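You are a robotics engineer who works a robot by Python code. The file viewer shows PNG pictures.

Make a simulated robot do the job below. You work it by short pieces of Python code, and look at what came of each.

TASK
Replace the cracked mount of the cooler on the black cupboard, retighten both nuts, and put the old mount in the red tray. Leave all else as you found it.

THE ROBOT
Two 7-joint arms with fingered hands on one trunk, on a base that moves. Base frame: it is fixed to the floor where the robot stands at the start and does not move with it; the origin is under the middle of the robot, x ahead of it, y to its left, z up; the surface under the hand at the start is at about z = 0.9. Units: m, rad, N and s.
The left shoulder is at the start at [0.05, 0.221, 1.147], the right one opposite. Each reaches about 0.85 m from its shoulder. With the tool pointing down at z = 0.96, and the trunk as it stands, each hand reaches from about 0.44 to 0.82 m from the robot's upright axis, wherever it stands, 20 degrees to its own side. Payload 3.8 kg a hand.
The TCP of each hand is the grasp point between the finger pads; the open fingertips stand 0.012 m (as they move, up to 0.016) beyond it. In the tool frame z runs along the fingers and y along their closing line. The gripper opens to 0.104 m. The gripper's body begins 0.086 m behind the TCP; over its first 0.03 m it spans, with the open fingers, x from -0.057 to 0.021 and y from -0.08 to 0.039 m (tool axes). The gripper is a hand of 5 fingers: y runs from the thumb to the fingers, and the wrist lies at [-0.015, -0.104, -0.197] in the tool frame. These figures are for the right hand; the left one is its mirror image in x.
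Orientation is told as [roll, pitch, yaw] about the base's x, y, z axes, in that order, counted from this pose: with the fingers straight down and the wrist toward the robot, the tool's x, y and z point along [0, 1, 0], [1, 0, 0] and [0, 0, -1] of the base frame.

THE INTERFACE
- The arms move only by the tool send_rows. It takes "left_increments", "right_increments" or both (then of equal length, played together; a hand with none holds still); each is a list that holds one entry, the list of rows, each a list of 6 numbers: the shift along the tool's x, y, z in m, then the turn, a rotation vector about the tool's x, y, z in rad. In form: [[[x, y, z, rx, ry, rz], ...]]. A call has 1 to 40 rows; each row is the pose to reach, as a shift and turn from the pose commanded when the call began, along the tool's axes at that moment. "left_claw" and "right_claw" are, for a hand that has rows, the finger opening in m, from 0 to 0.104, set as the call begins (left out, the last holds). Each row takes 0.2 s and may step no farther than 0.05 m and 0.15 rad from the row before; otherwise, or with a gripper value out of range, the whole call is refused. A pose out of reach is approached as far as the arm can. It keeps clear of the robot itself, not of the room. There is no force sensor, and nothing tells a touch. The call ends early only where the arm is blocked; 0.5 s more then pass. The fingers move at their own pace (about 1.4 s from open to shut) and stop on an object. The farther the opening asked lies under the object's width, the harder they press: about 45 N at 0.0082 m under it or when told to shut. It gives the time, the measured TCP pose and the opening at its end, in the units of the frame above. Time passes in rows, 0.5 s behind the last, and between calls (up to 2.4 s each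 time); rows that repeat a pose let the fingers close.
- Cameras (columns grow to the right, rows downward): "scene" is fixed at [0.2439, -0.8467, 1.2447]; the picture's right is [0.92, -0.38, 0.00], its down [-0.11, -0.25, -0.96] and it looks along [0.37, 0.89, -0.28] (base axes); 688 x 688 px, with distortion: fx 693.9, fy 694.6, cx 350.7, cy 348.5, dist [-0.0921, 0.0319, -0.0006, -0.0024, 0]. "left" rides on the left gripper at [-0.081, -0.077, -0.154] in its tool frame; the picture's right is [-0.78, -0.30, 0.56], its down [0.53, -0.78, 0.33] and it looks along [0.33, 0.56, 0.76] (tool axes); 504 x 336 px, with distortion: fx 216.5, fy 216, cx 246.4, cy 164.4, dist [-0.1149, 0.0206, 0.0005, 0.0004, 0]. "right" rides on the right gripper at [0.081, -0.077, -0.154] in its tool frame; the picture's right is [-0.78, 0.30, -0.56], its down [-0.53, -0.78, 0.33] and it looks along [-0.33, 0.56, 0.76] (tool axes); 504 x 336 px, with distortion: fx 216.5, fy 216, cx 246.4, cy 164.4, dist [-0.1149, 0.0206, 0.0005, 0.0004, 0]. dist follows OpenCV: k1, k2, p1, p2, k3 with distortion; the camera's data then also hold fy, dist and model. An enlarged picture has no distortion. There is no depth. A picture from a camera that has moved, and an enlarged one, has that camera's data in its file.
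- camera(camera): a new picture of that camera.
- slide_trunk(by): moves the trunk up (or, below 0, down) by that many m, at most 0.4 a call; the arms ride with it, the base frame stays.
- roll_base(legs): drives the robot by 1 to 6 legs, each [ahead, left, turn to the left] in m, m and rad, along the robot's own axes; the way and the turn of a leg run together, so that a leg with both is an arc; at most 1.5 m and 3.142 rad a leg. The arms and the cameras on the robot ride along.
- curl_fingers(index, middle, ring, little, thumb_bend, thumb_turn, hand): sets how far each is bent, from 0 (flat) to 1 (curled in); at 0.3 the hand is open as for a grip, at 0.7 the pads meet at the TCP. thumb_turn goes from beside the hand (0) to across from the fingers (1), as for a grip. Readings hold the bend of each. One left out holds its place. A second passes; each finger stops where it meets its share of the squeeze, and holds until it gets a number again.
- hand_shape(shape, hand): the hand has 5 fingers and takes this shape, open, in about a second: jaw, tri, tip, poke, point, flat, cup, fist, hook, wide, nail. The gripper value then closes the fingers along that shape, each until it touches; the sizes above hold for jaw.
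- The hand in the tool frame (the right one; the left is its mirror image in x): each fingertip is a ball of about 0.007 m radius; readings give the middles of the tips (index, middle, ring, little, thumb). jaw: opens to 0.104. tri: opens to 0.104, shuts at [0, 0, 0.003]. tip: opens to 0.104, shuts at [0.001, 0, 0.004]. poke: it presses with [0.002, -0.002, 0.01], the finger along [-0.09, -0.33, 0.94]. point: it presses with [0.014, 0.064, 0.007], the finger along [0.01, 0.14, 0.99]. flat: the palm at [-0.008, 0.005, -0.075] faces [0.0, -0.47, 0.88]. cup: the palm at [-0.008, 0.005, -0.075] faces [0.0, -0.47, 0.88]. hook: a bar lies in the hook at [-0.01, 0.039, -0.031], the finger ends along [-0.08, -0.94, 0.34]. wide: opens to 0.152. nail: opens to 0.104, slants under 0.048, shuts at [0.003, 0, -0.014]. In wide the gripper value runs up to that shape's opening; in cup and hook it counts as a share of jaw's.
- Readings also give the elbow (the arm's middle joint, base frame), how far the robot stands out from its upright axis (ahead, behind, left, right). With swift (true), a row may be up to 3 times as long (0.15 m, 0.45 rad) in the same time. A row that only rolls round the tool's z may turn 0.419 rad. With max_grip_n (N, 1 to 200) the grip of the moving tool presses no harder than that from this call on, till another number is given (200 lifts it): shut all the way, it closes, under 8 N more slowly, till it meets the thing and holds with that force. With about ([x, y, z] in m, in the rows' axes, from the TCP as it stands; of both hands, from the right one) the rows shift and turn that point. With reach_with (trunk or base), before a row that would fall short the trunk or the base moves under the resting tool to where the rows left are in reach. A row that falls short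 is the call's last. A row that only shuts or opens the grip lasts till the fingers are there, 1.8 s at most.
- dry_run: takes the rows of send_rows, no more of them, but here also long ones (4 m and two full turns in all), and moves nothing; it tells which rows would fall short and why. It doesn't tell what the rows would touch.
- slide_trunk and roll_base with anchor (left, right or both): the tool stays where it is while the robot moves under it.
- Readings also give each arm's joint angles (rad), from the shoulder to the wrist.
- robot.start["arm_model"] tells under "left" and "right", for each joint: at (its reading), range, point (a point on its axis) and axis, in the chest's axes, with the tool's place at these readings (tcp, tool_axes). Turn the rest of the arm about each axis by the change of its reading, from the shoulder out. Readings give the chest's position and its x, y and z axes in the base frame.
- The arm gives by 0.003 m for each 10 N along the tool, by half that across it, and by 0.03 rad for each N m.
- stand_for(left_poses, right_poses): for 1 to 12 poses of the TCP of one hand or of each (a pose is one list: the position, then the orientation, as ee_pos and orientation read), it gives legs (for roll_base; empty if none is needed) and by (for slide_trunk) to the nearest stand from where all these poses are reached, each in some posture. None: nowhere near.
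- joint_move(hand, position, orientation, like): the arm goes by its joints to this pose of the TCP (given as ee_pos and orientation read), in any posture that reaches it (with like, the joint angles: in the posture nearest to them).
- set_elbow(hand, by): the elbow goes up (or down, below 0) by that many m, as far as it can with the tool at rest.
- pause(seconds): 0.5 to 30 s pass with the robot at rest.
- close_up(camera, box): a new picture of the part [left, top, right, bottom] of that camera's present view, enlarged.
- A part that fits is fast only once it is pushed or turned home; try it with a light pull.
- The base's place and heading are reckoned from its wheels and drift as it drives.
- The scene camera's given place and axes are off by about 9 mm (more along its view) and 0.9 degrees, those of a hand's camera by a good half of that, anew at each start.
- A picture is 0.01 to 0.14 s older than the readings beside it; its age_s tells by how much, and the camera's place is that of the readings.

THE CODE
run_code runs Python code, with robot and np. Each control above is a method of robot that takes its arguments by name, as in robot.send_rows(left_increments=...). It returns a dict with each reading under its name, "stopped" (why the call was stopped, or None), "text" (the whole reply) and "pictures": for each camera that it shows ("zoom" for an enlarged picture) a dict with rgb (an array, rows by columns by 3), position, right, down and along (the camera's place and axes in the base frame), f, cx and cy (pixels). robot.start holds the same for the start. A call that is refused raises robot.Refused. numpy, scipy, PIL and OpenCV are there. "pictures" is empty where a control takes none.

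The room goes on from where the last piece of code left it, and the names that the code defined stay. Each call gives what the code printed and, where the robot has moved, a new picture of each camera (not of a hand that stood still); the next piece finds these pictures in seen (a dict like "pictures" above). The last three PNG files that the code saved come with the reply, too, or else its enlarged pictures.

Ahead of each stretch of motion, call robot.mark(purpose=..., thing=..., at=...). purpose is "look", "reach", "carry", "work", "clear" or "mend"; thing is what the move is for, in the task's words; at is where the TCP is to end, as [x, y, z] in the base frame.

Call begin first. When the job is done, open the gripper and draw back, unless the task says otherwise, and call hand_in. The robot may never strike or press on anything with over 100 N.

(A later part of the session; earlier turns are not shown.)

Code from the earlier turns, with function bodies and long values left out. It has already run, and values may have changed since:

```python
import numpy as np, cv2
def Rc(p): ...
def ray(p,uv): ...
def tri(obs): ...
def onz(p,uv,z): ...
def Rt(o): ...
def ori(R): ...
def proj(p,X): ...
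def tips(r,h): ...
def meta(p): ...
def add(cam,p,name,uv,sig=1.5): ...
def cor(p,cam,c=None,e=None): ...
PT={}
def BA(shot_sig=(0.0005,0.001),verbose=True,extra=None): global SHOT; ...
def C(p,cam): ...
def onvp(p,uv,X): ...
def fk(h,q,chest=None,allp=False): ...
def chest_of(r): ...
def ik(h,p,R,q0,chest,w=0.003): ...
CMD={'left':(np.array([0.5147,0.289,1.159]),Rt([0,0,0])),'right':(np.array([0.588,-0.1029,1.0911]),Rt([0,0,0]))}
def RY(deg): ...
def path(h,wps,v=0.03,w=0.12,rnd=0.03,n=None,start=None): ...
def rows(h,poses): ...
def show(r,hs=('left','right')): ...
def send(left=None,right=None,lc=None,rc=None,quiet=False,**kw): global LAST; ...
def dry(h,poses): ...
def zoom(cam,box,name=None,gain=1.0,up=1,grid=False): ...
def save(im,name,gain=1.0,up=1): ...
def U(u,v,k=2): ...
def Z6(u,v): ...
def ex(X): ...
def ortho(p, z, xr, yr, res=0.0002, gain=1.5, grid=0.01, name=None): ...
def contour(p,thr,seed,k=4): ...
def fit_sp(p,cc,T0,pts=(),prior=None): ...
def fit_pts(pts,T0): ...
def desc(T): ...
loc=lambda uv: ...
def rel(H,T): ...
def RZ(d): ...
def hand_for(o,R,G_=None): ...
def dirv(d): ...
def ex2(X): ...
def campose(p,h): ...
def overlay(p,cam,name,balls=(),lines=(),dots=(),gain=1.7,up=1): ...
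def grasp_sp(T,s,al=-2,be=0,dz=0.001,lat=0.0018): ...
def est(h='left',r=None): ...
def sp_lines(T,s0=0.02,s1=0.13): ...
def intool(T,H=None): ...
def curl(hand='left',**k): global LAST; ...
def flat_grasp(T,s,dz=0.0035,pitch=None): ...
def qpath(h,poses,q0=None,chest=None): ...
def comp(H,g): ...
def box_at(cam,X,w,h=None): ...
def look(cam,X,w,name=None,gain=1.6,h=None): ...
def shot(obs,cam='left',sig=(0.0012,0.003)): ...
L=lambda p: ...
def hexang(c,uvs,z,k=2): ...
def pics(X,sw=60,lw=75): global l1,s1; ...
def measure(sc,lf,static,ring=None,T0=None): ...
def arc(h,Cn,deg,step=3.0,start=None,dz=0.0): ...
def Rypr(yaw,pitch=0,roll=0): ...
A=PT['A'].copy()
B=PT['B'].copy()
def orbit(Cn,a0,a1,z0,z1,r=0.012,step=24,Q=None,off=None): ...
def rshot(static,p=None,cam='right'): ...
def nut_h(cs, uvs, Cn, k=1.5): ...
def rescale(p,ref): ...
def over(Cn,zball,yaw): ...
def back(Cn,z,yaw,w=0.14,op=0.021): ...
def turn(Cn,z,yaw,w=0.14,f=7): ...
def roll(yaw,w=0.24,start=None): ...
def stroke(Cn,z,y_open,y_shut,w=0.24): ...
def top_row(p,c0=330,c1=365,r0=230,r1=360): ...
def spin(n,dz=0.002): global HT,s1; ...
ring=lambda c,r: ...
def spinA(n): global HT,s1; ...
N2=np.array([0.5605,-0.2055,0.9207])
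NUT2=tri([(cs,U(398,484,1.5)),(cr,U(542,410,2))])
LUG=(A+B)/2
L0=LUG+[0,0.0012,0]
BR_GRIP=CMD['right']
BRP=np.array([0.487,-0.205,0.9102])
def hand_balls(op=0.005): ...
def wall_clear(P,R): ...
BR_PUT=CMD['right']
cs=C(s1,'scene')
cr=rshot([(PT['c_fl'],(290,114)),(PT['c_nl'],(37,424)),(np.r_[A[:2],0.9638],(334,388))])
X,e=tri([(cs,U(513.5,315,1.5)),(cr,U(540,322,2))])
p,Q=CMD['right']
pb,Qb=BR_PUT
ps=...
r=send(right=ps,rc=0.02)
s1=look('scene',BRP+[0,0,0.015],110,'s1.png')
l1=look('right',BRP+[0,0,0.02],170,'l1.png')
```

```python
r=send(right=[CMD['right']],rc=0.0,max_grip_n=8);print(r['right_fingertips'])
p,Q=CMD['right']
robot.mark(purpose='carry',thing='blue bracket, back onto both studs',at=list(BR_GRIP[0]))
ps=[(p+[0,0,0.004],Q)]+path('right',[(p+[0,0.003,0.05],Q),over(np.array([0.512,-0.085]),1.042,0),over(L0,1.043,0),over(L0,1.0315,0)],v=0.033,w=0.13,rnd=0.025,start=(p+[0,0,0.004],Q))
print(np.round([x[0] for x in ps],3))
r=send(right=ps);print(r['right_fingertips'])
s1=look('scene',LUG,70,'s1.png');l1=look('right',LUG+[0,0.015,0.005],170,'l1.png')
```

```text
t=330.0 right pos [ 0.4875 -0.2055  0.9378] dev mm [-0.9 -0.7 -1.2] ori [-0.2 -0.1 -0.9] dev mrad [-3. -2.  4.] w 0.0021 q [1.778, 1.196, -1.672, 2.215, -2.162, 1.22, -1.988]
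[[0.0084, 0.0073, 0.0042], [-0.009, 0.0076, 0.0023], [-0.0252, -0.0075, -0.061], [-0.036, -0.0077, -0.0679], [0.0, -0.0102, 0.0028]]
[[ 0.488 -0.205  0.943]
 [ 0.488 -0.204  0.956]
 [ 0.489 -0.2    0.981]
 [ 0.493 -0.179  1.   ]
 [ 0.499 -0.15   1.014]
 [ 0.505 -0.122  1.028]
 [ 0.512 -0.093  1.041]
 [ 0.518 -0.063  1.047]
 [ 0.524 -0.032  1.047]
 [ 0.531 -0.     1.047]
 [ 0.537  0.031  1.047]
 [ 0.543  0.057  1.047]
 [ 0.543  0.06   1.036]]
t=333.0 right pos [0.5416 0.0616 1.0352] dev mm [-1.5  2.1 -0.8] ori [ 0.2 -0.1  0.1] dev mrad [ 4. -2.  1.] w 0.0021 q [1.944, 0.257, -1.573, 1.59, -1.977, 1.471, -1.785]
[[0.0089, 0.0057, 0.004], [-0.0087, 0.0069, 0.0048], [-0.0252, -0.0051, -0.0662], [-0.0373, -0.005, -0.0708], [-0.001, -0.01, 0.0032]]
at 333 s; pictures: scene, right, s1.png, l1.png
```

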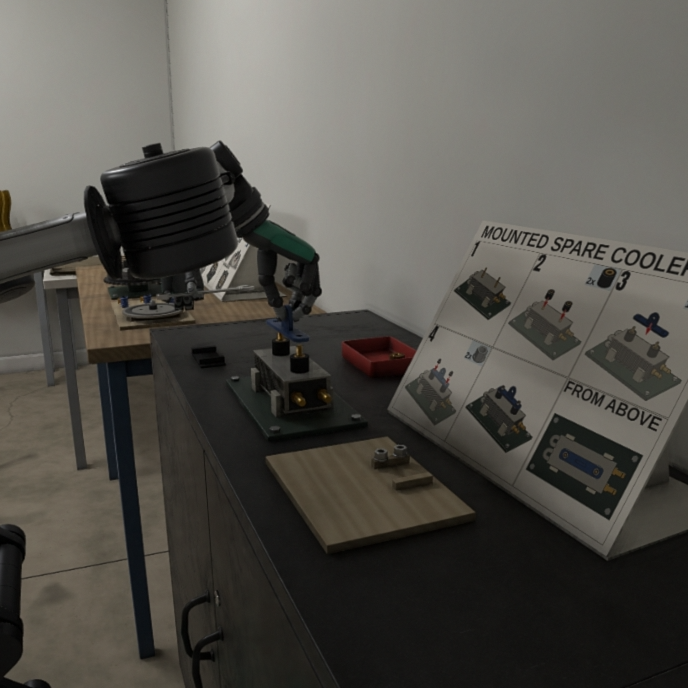

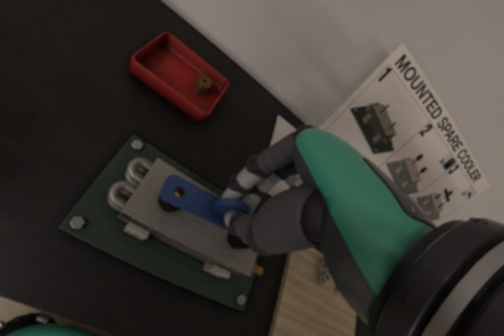

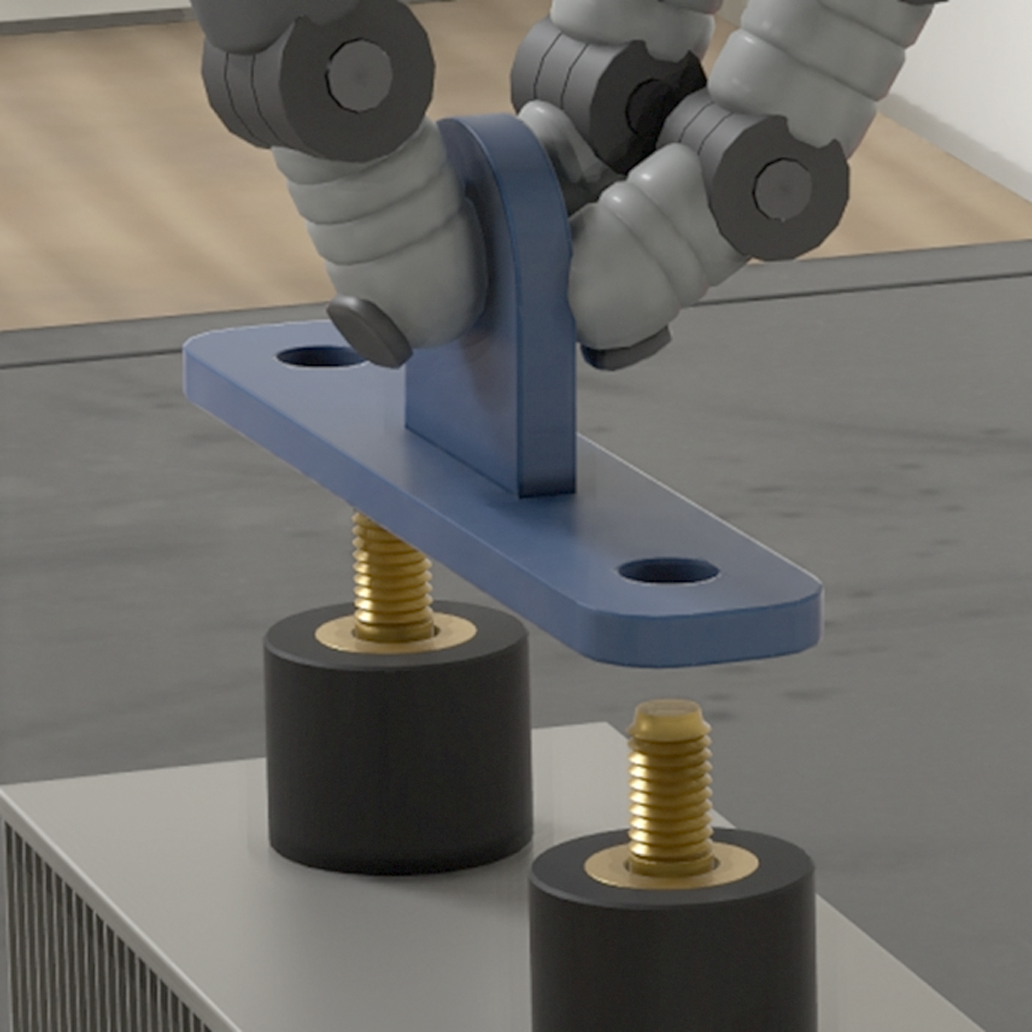

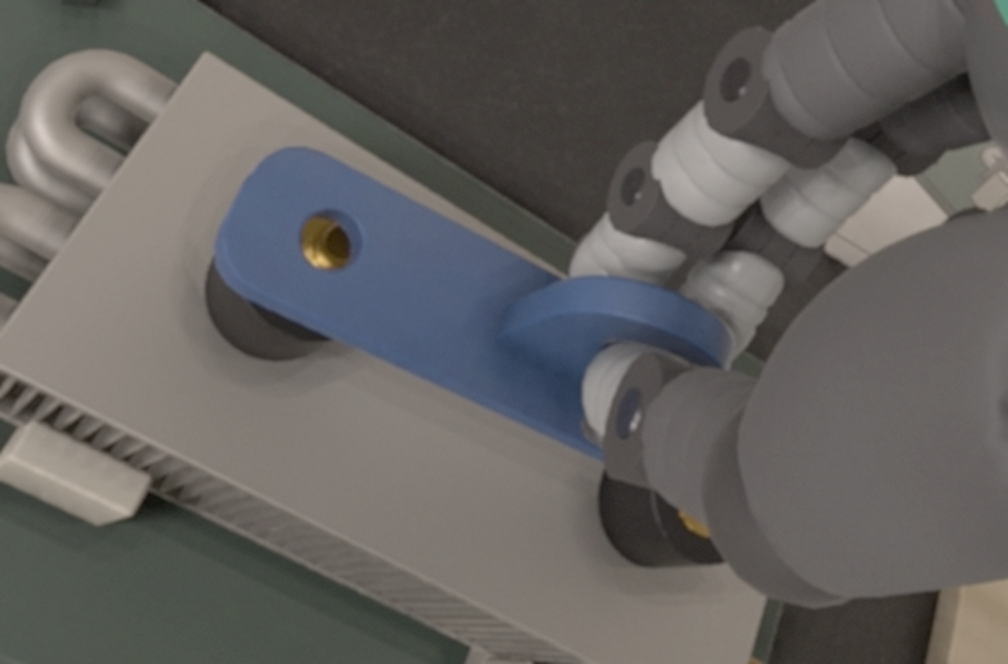

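```python
def holes(sa,sb,ra,static):
    cs=C(s1,'scene');cr=rshot(static)
    Ha,e=tri([(cs,U(*sa,1.5)),(cr,U(*ra,2))])
    o,d=ray(cs,U(*sb,1.5));b=d@(o-Ha);t=-b-np.sqrt(b*b-((o-Ha)@(o-Ha)-np.linalg.norm(A-B)**2));Hb=o+t*d
    v=Ha-Hb;yaw=np.degrees(np.arctan2(v[1],v[0])-np.arctan2(*(A-B)[[1,0]]))
    print('A hole',np.round((Ha-A)*1e3,2),e,'B hole',np.round((Hb-B)*1e3,2),'yaw err',round(yaw,2));return Ha,Hb,yaw
Ha,Hb,yw=holes((323,356),(668,570.5),(331,239),[(PT['c_fl'],(206,51))])
```

```text
shot corr [-0.1808 -0.1225 -0.0846 -0.1749  0.3139 -0.0809] res [-0.   0.1]
A hole [-5.42  4.03 13.12] [0.0001, 0.0001] B hole [ 1.81  4.18 12.16] yaw err 4.6
at 333 s; pictures: none, as the robot has not moved
```

```python
def align(Ha,Hb,yw,dz,n=3):
    p,Q=CMD['right'];c=(Ha+Hb)/2;R=RZ(-yw);t=np.r_[((A+B)/2)[:2],c[2]+dz]
    return path('right',[(t+R@(p-c),R@Q)],n=n)
r=send(right=align(Ha,Hb,yw,-0.004));print(r['right_fingertips'])
s1=look('scene',LUG,70,'s1.png');l1=look('right',LUG+[0,0.015,0.005],170,'l1.png')
```

```text
t=333.9 right pos [0.5423 0.0556 1.0317] dev mm [-2.4  0.4 -0.3] ori [ 0.2  0.  -4.7] dev mrad [ 3. -0. -2.] w 0.0021 q [1.943, 0.248, -1.587, 1.585, -1.988, 1.508, -1.709]
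[[0.0089, 0.0057, 0.004], [-0.0087, 0.0069, 0.0048], [-0.0252, -0.0051, -0.0662], [-0.0373, -0.005, -0.0708], [-0.001, -0.01, 0.0032]]
at 334 s; pictures: scene, right, s1.png, l1.png
```

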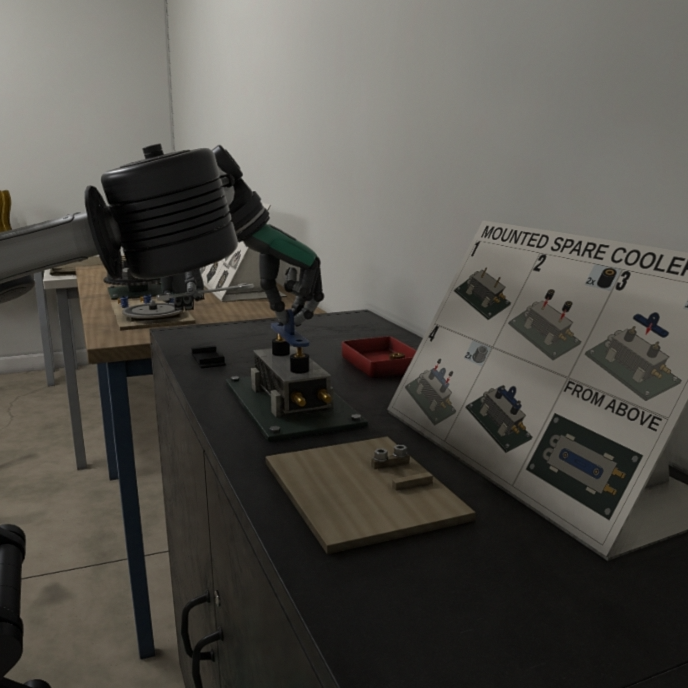

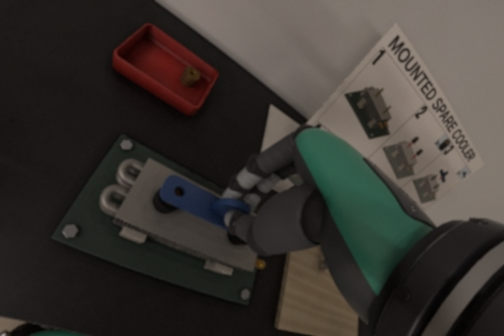

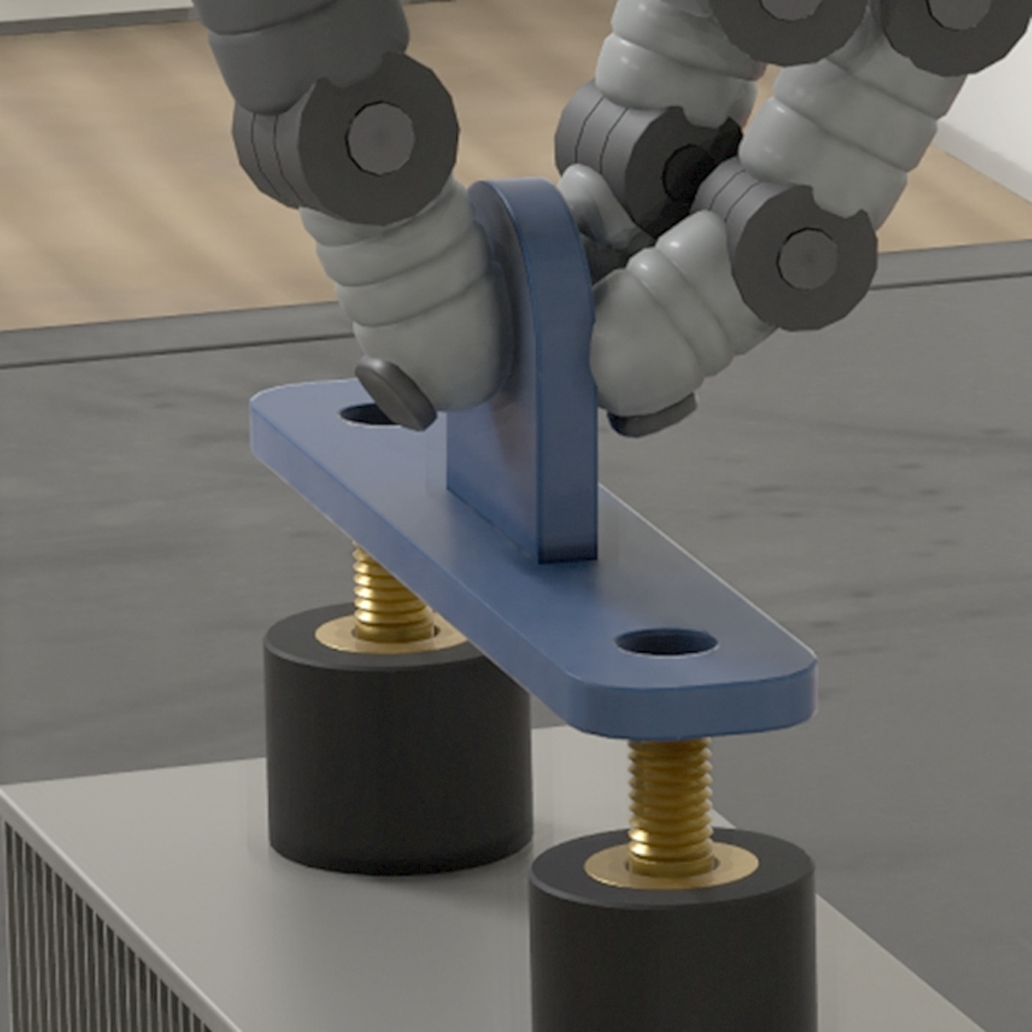

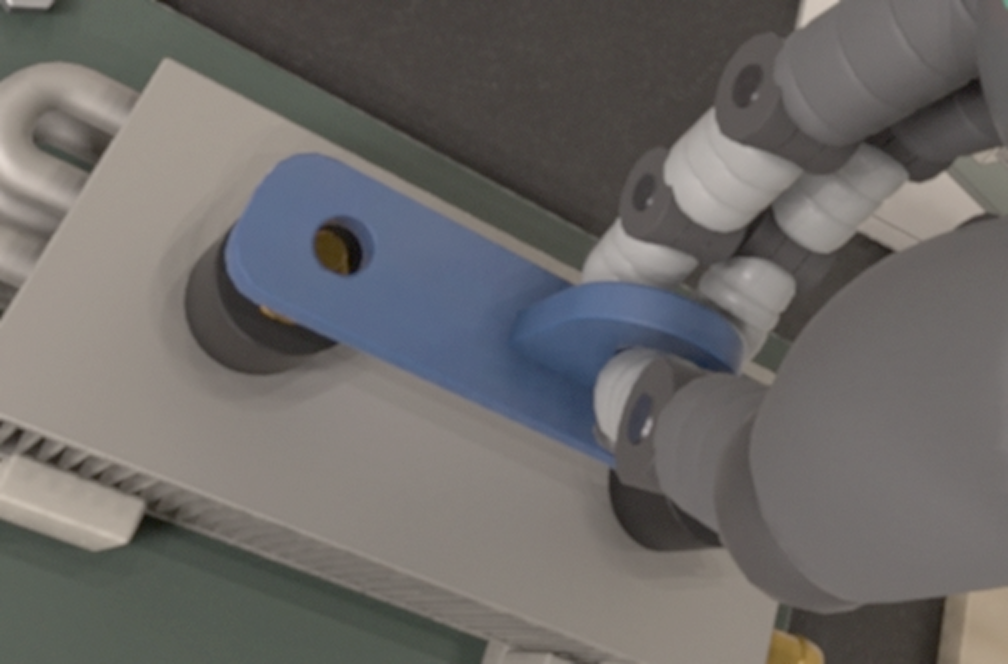

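```python
Ha,Hb,yw=holes((386,413),(667,641.5),(343.5,245.5),[(PT['c_fl'],(165,57))])
```

```text
shot corr [-0.1486 -0.7657 -0.0648 -1.0674  0.2474 -0.4749] res [0.1 0.1]
A hole [-0.54 -0.91  7.82] [0.0, 0.0] B hole [-0.17 -0.91  6.76] yaw err 0.24
at 334 s; pictures: none, as the robot has not moved
```

```python
p,Q=CMD['right'];Q=RZ(-0.2)@Q;p=p+[0.0004,0.0006,0]
r=send(right=[(p-[0,0,d],Q) for d in (0.0003,0.002,0.004,0.007,0.0105,0.014,0.0165,0.0178)]);print(r['right_fingertips'])
s1=look('scene',LUG,70,'s1.png');l1=look('right',LUG+[0,0.015,-0.005],170,'l1.png')
```

```text
t=336.0 right pos [0.544  0.0554 1.0154] dev mm [-1.1 -0.4  1.2] ori [ 0.2 -0.1 -4.7] dev mrad [ 3. -2.  2.] w 0.0021 q [1.92, 0.248, -1.607, 1.593, -2.014, 1.489, -1.691]
[[0.0088, 0.0048, 0.0043], [-0.0087, 0.0069, 0.0048], [-0.0252, -0.0051, -0.0662], [-0.0373, -0.005, -0.0708], [-0.001, -0.01, 0.0032]]
at 336 s; pictures: scene, right, s1.png, l1.png
```

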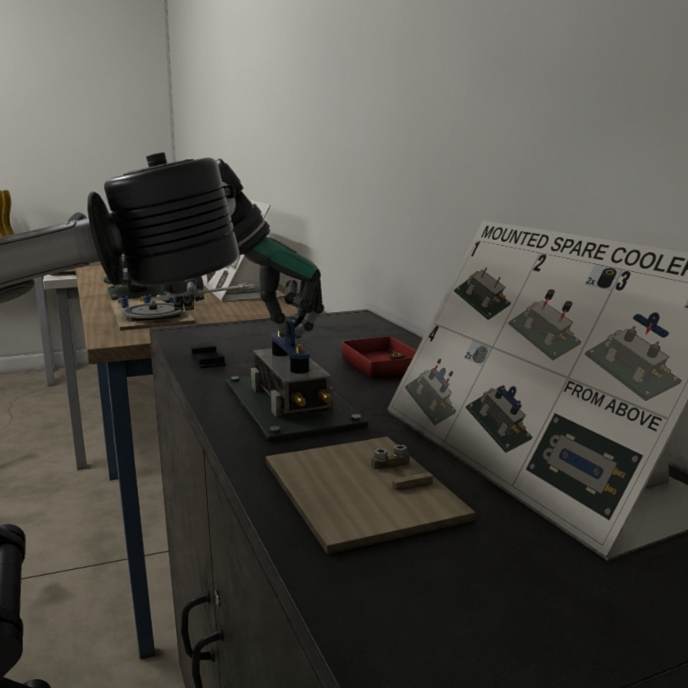

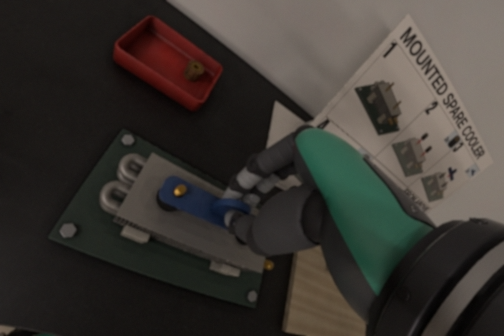

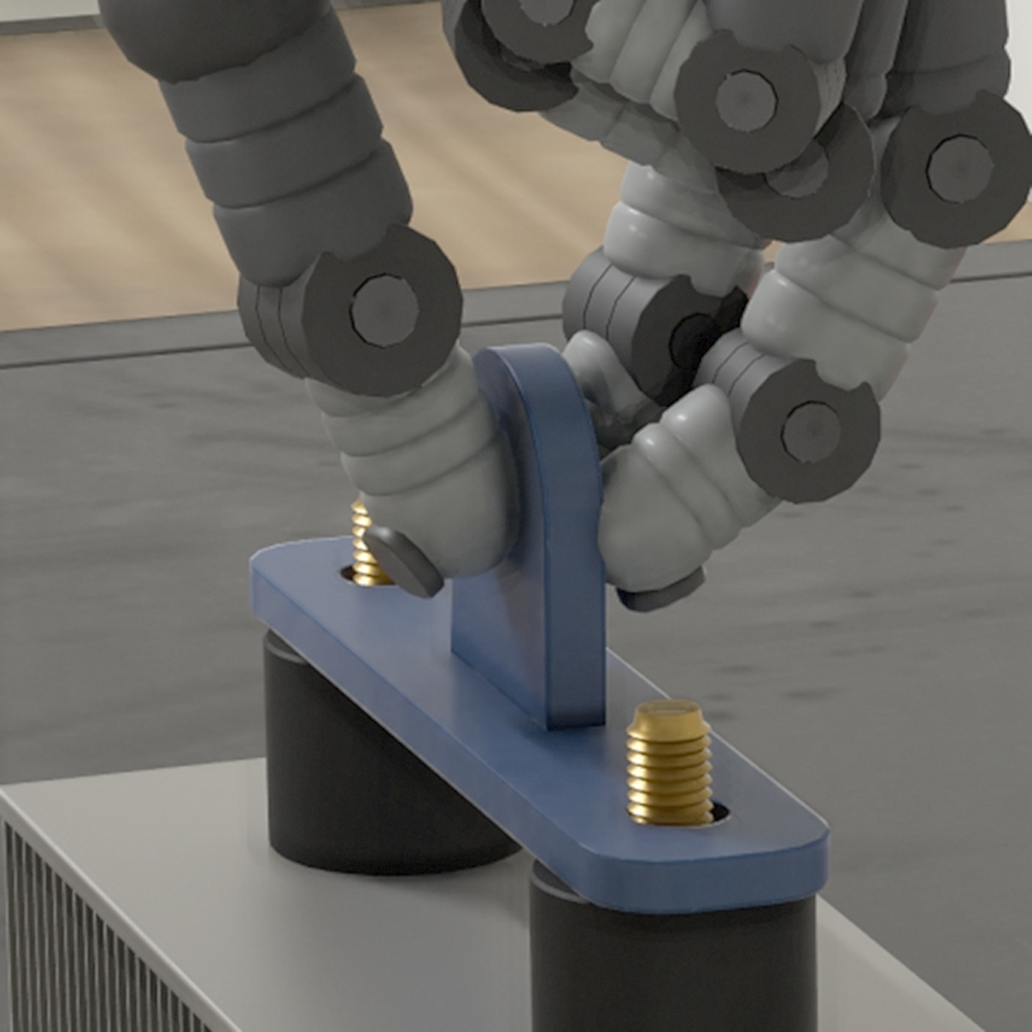

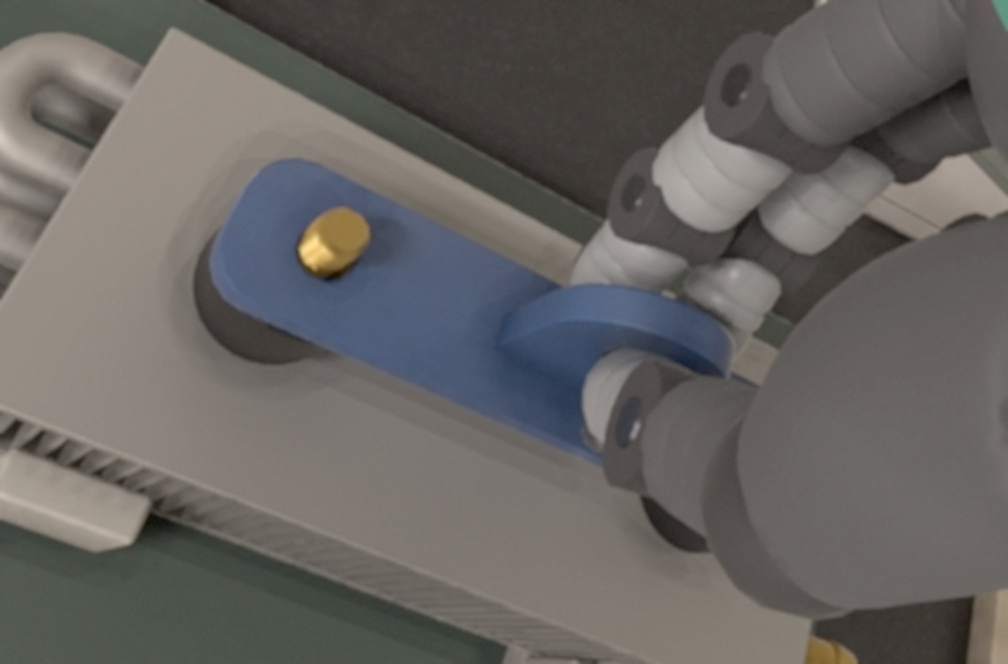

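```python
p,Q=CMD['right']
robot.mark(purpose='clear',thing='blue bracket, seated on the mounts',at=list(p+[0,-0.03,0.05]))
r=send(right=[(p,Q)]+path('right',[(p+[0,0,0.03],Q),(p+[0.003,-0.035,0.045],RY(-10))],v=0.025,rnd=0.015),rc=0.02,quiet=True)
r=robot.hand_shape(shape='tip',hand='right');LAST=r
s2=look('scene',LUG,70,'s2.png')
n2=NUT2[0]+[0,0.0005,0];tgt=over(n2,0.9301-0.0018,-50)
robot.mark(purpose='reach',thing='nut on the board',at=list(tgt[0]))
ps=path('right',[over(np.array([0.553,-0.08]),1.035,-26),over(n2,0.975,-50),over(n2,0.942,-50)],v=0.035,w=0.13,rnd=0.03)+[over(n2,0.933,-50),tgt]
print(np.round([x[0] for x in ps],3))
r=send(right=ps,rc=0.021);print(r['right_fingertips'])
s1=look('scene',N2+[0.01,0,0.008],70,'s1.png');l1=look('right',N2+[0.008,0,0.008],130,'l1.png')
```

```text
[[ 0.549  0.008  1.057]
 [ 0.551 -0.019  1.051]
 [ 0.553 -0.05   1.045]
 [ 0.555 -0.081  1.037]
 [ 0.557 -0.111  1.025]
 [ 0.559 -0.14   1.011]
 [ 0.561 -0.169  0.997]
 [ 0.563 -0.197  0.982]
 [ 0.563 -0.204  0.96 ]
 [ 0.563 -0.204  0.946]
 [ 0.563 -0.204  0.938]
 [ 0.563 -0.204  0.933]]
t=343.8 right pos [ 0.5614 -0.2055  0.9316] dev mm [-1.8 -1.  -1.2] ori [  0.    0.1 -50.2] dev mrad [ 1.  1. -3.] w 0.0205 q [1.838, 0.735, -1.765, 1.759, -2.11, 1.655, -1.241]
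[[0.0002, 0.0166, 0.0042], [-0.0091, -0.004, -0.047], [-0.0242, -0.0075, -0.055], [-0.0357, -0.0083, -0.0623], [0.0, -0.0184, 0.0029]]
at 344 s; pictures: scene, right, s2.png, s1.png, l1.png
```

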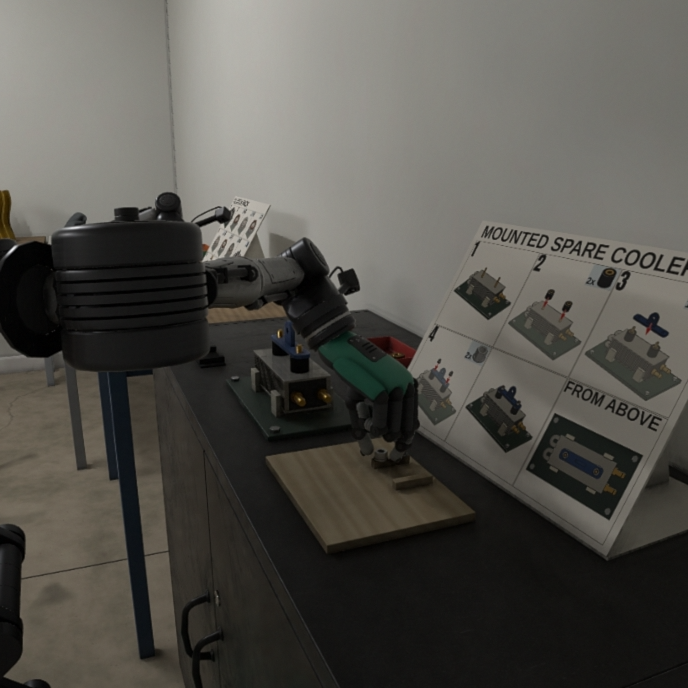

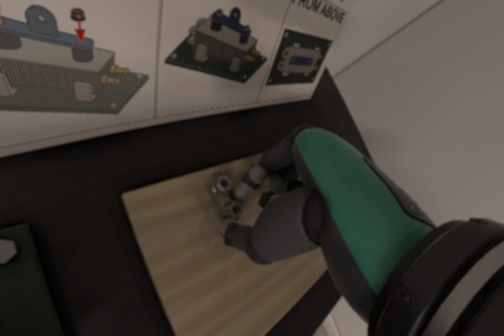

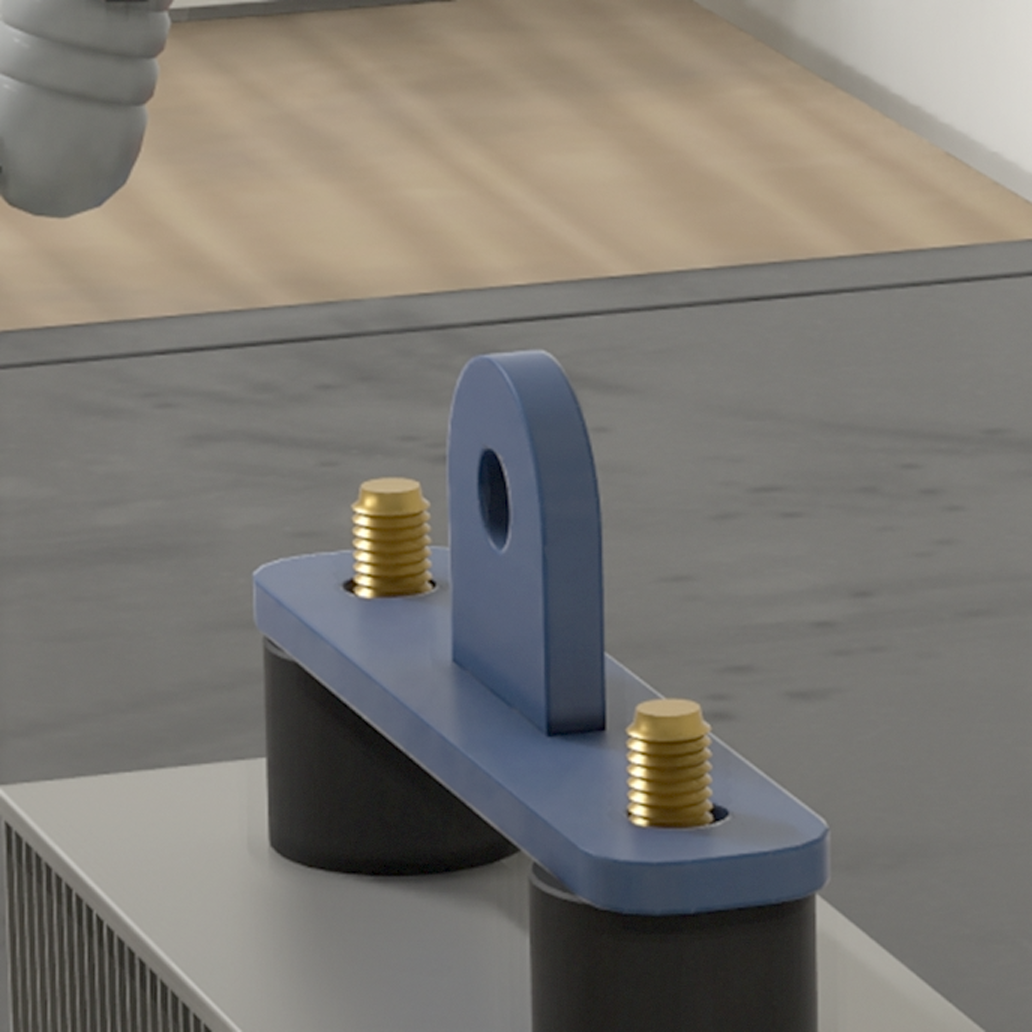

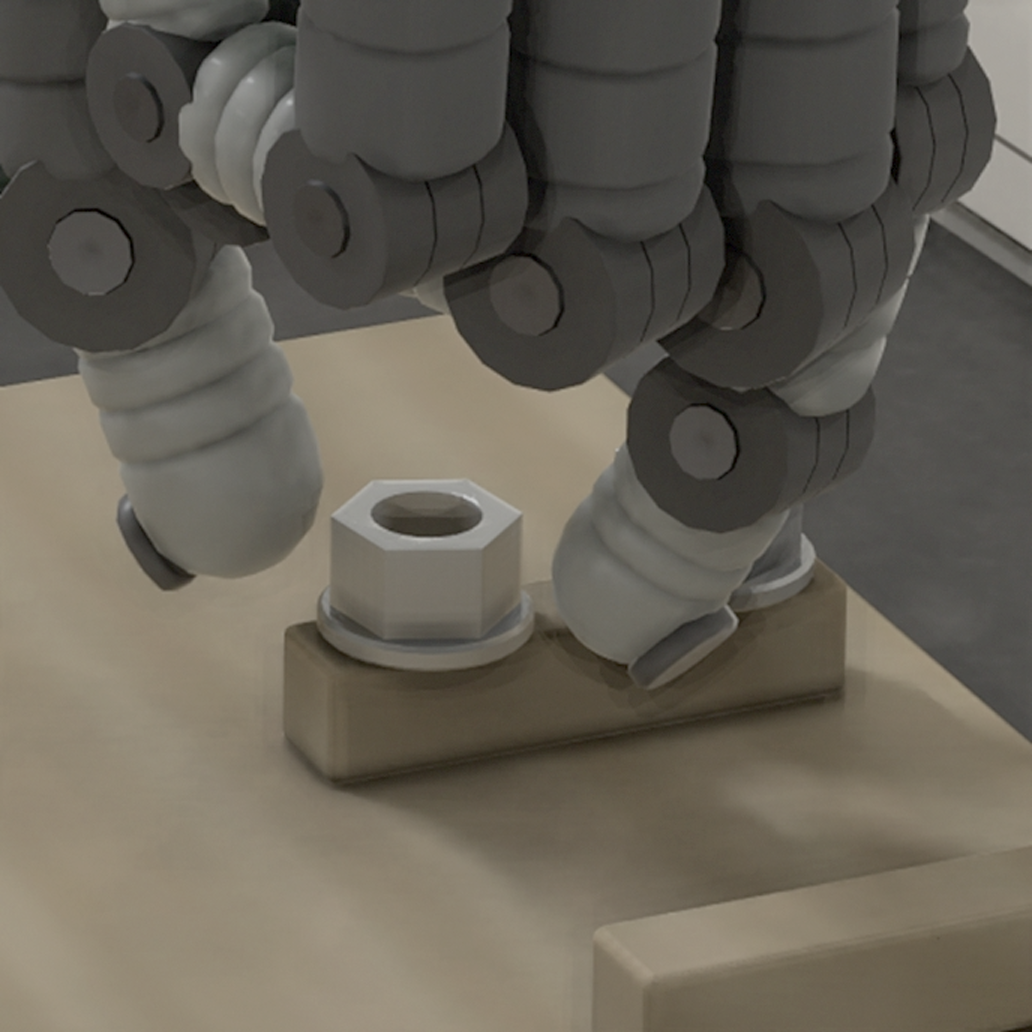

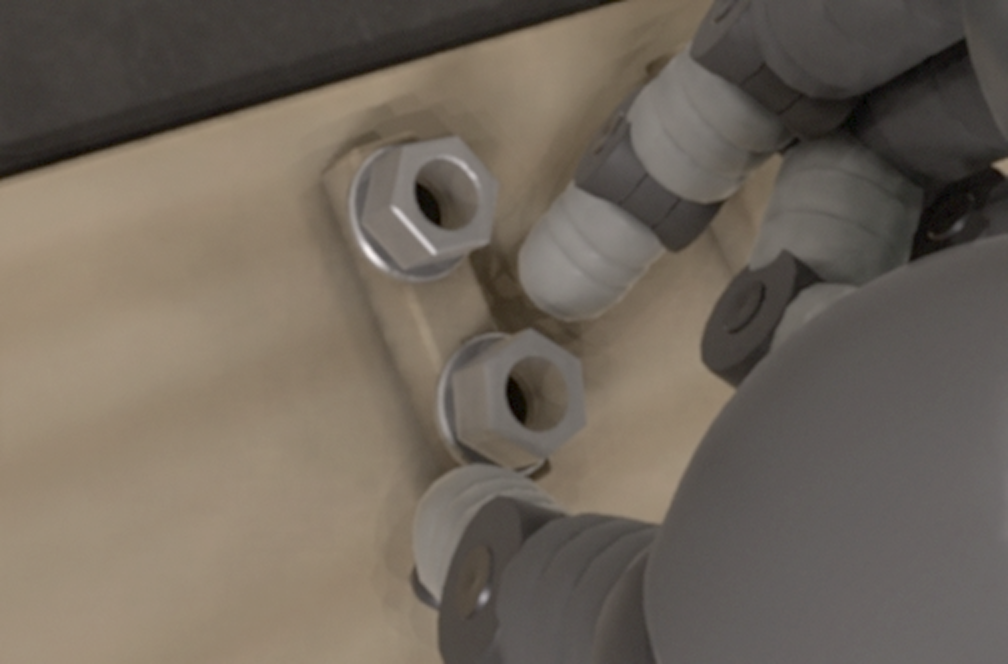

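```python
r=send(right=[CMD['right']],rc=0.0,max_grip_n=6);print(r['right_fingertips'])
p,Q=CMD['right'];AO=A+0.0012*dirv(18)
robot.mark(purpose='carry',thing='nut, onto the left stud',at=list(over(AO,1.0038,18)[0]))
ps=[(p+[0,0,0.004],Q)]+path('right',[(p+[0,0.002,0.04],RY(-48)),over(np.array([0.552,-0.06]),1.042,-18),over(AO,1.045,18),over(AO,1.0135,18)],v=0.035,w=0.13,rnd=0.022,start=(p+[0,0,0.004],Q))
print(np.round([x[0] for x in ps],3))
r=send(right=ps);print(r['right_fingertips'])
s1=look('scene',A+[0,0,0.005],60,'s1.png');l1=look('right',A+[0,0,0.008],150,'l1.png')
```

```text
t=345.2 right pos [ 0.5615 -0.2054  0.9317] dev mm [-1.7 -0.9 -1.1] ori [  0.    0.1 -50.2] dev mrad [ 1.  1. -3.] w 0.0092 q [1.838, 0.735, -1.765, 1.759, -2.11, 1.655, -1.241]
[[0.0006, 0.0106, 0.0045], [-0.0084, -0.0032, -0.0532], [-0.0256, -0.0064, -0.0609], [-0.0358, -0.0073, -0.0664], [0.0011, -0.0129, 0.0028]]
[[ 0.563 -0.204  0.937]
 [ 0.563 -0.204  0.951]
 [ 0.563 -0.195  0.975]
 [ 0.561 -0.165  0.992]
 [ 0.559 -0.135  1.008]
 [ 0.556 -0.104  1.024]
 [ 0.554 -0.073  1.039]
 [ 0.552 -0.041  1.047]
 [ 0.551 -0.008  1.047]
 [ 0.549  0.026  1.048]
 [ 0.547  0.059  1.049]
 [ 0.546  0.092  1.049]
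 [ 0.545  0.104  1.032]
 [ 0.545  0.104  1.018]]
t=348.6 right pos [0.5435 0.1031 1.0147] dev mm [-1.6 -0.6 -3.3] ori [ 0.2  0.1 17.8] dev mrad [ 2.  3. -4.] w 0.0086 q [1.881, 0.209, -1.573, 1.524, -1.965, 1.276, -2.063]
[[0.0006, 0.0099, 0.0042], [-0.0081, -0.0009, -0.0595], [-0.025, -0.0041, -0.065], [-0.0376, -0.0052, -0.0701], [0.0011, -0.0129, 0.0028]]
at 349 s; pictures: scene, right, s1.png, l1.png
```

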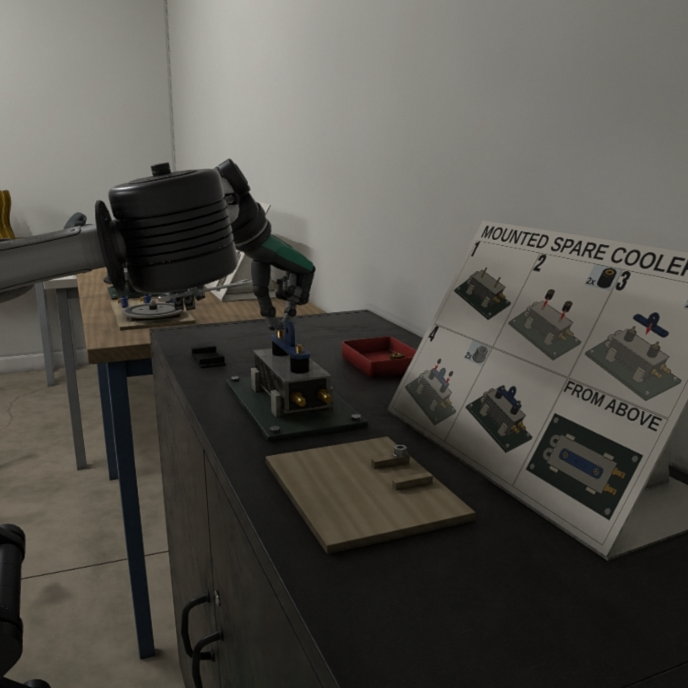

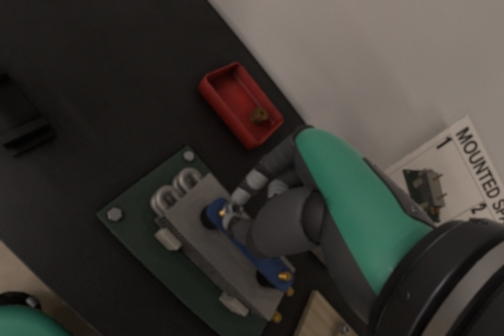

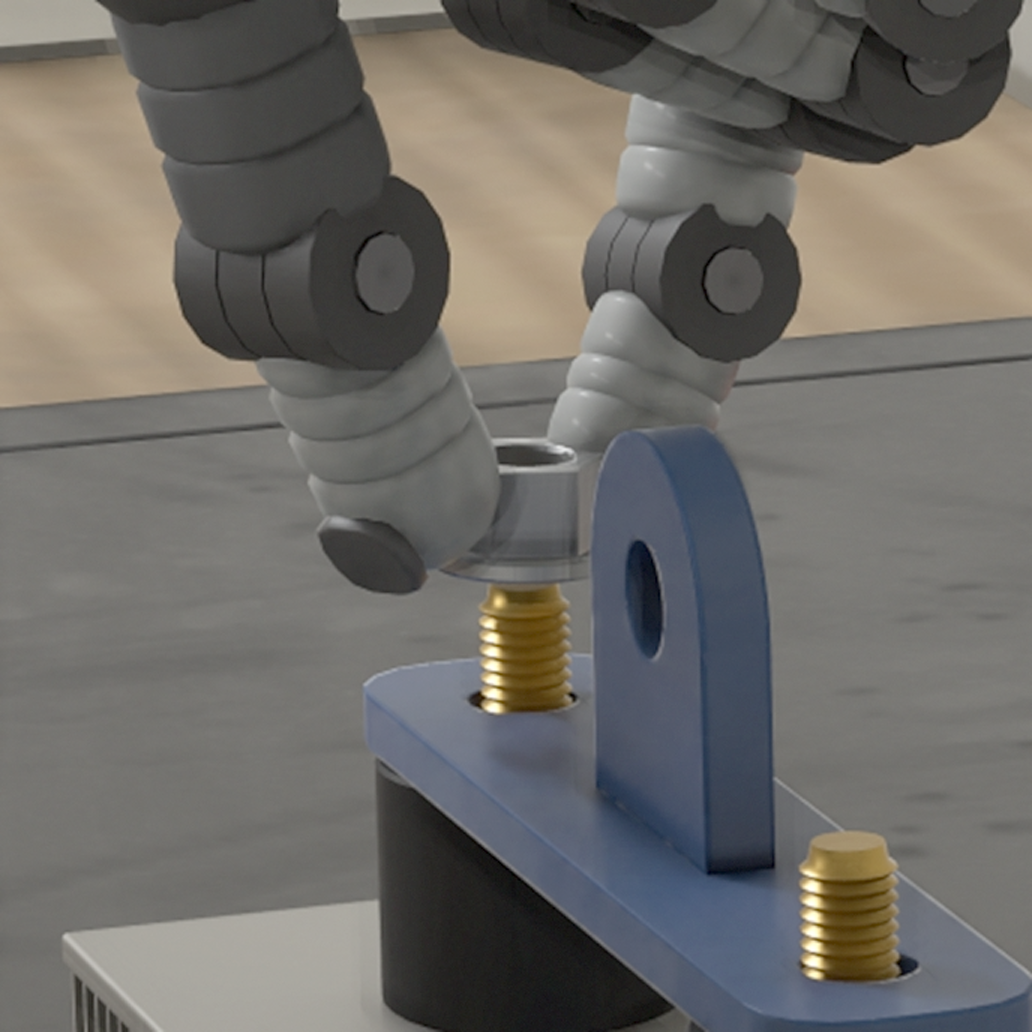

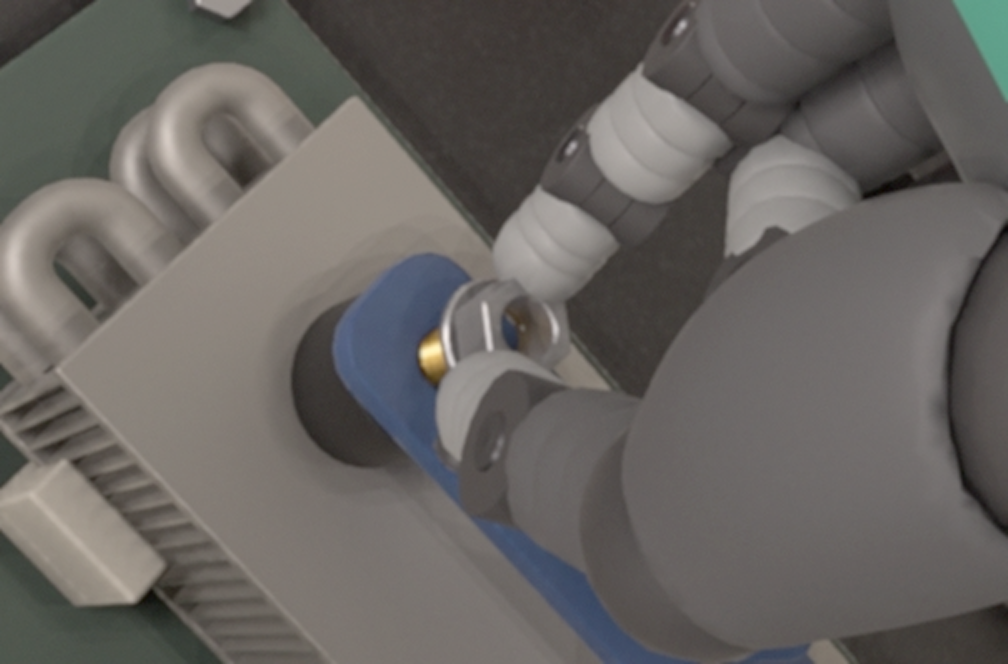

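```python
s1=look('scene',A+[0,0,0.005],60,'s1.png');l1=look('right',A+[0,0,0.008],150,'l1.png')
cs=C(s1,'scene')
cr=rshot([(PT['c_fl'],(357,96)),(PT['c_nl'],(58,370))])
X,e=tri([(cs,U(524,454,1.5)),(cr,U(528,329,2))]);print((X-A)*1e3,e)
```

```text
shot corr [-0.1365  0.9572  0.4506  1.1815 -0.4282  0.3315] res [ 0.4 -0.3 -0.4  0.1]
[ 0.0693 -0.2524 11.4578] [0.0002, 0.0002]
at 349 s; pictures: s1.png, l1.png
```

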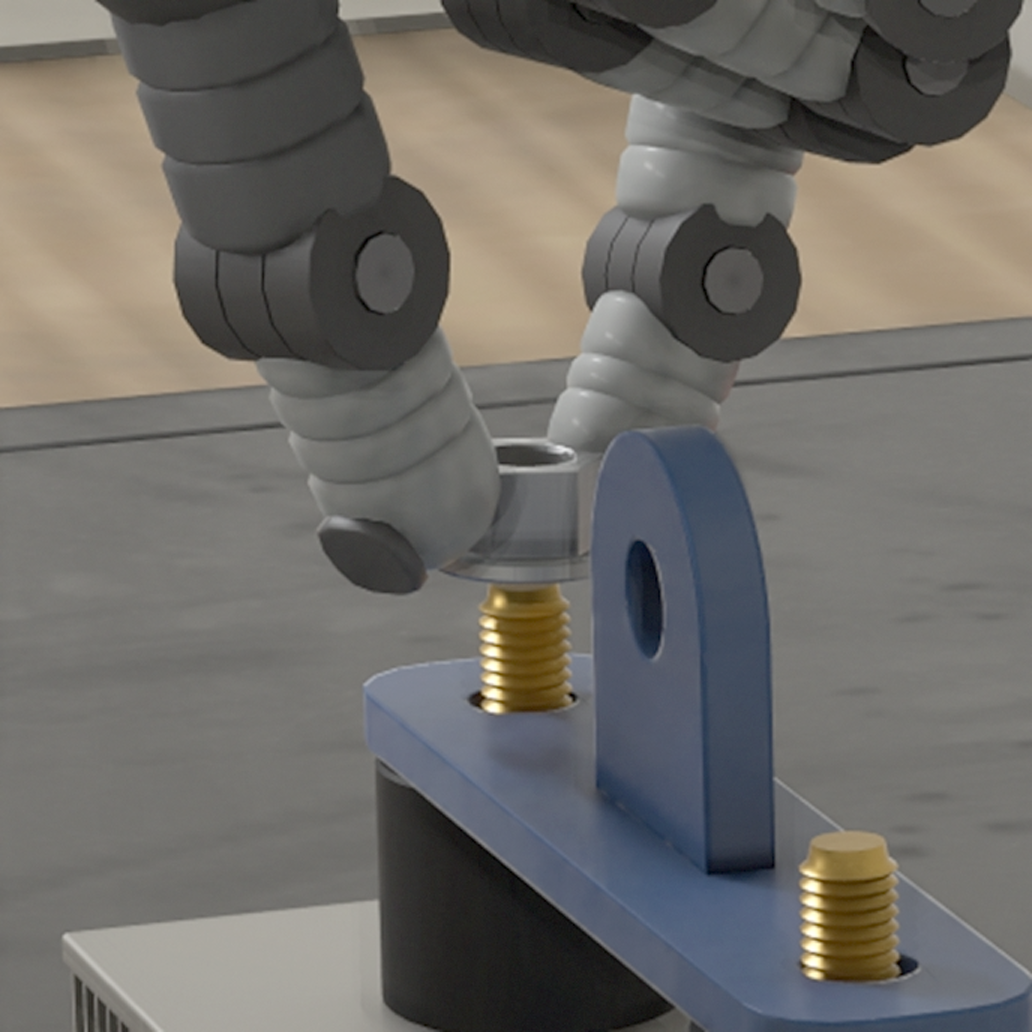

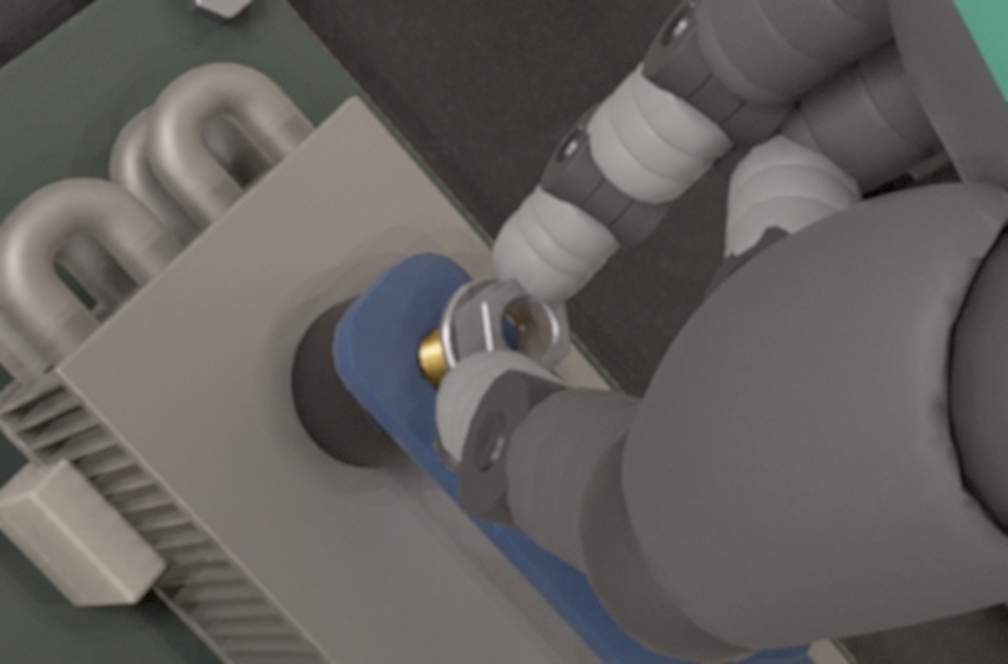

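```python
AO2=AO+[-0.0002,0.0002,0]
r=send(right=[over(AO2,z,18) for z in (1.0115,1.0085,1.006,1.0044,1.0038)]);print(r['right_fingertips'])
s1=look('scene',A,60,'s1.png');l1=look('right',A,150,'l1.png')
```

```text
t=349.7 right pos [0.5432 0.1055 1.0072] dev mm [-1.7  1.6 -1.1] ori [ 0.2  0.1 17.8] dev mrad [ 2.  3. -4.] w 0.0086 q [1.873, 0.211, -1.581, 1.529, -1.977, 1.269, -2.053]
[[0.0006, 0.0099, 0.0042], [-0.0081, -0.0009, -0.0595], [-0.025, -0.0041, -0.065], [-0.0376, -0.0052, -0.0701], [0.0011, -0.0129, 0.0028]]
at 350 s; pictures: scene, right, s1.png, l1.png
```

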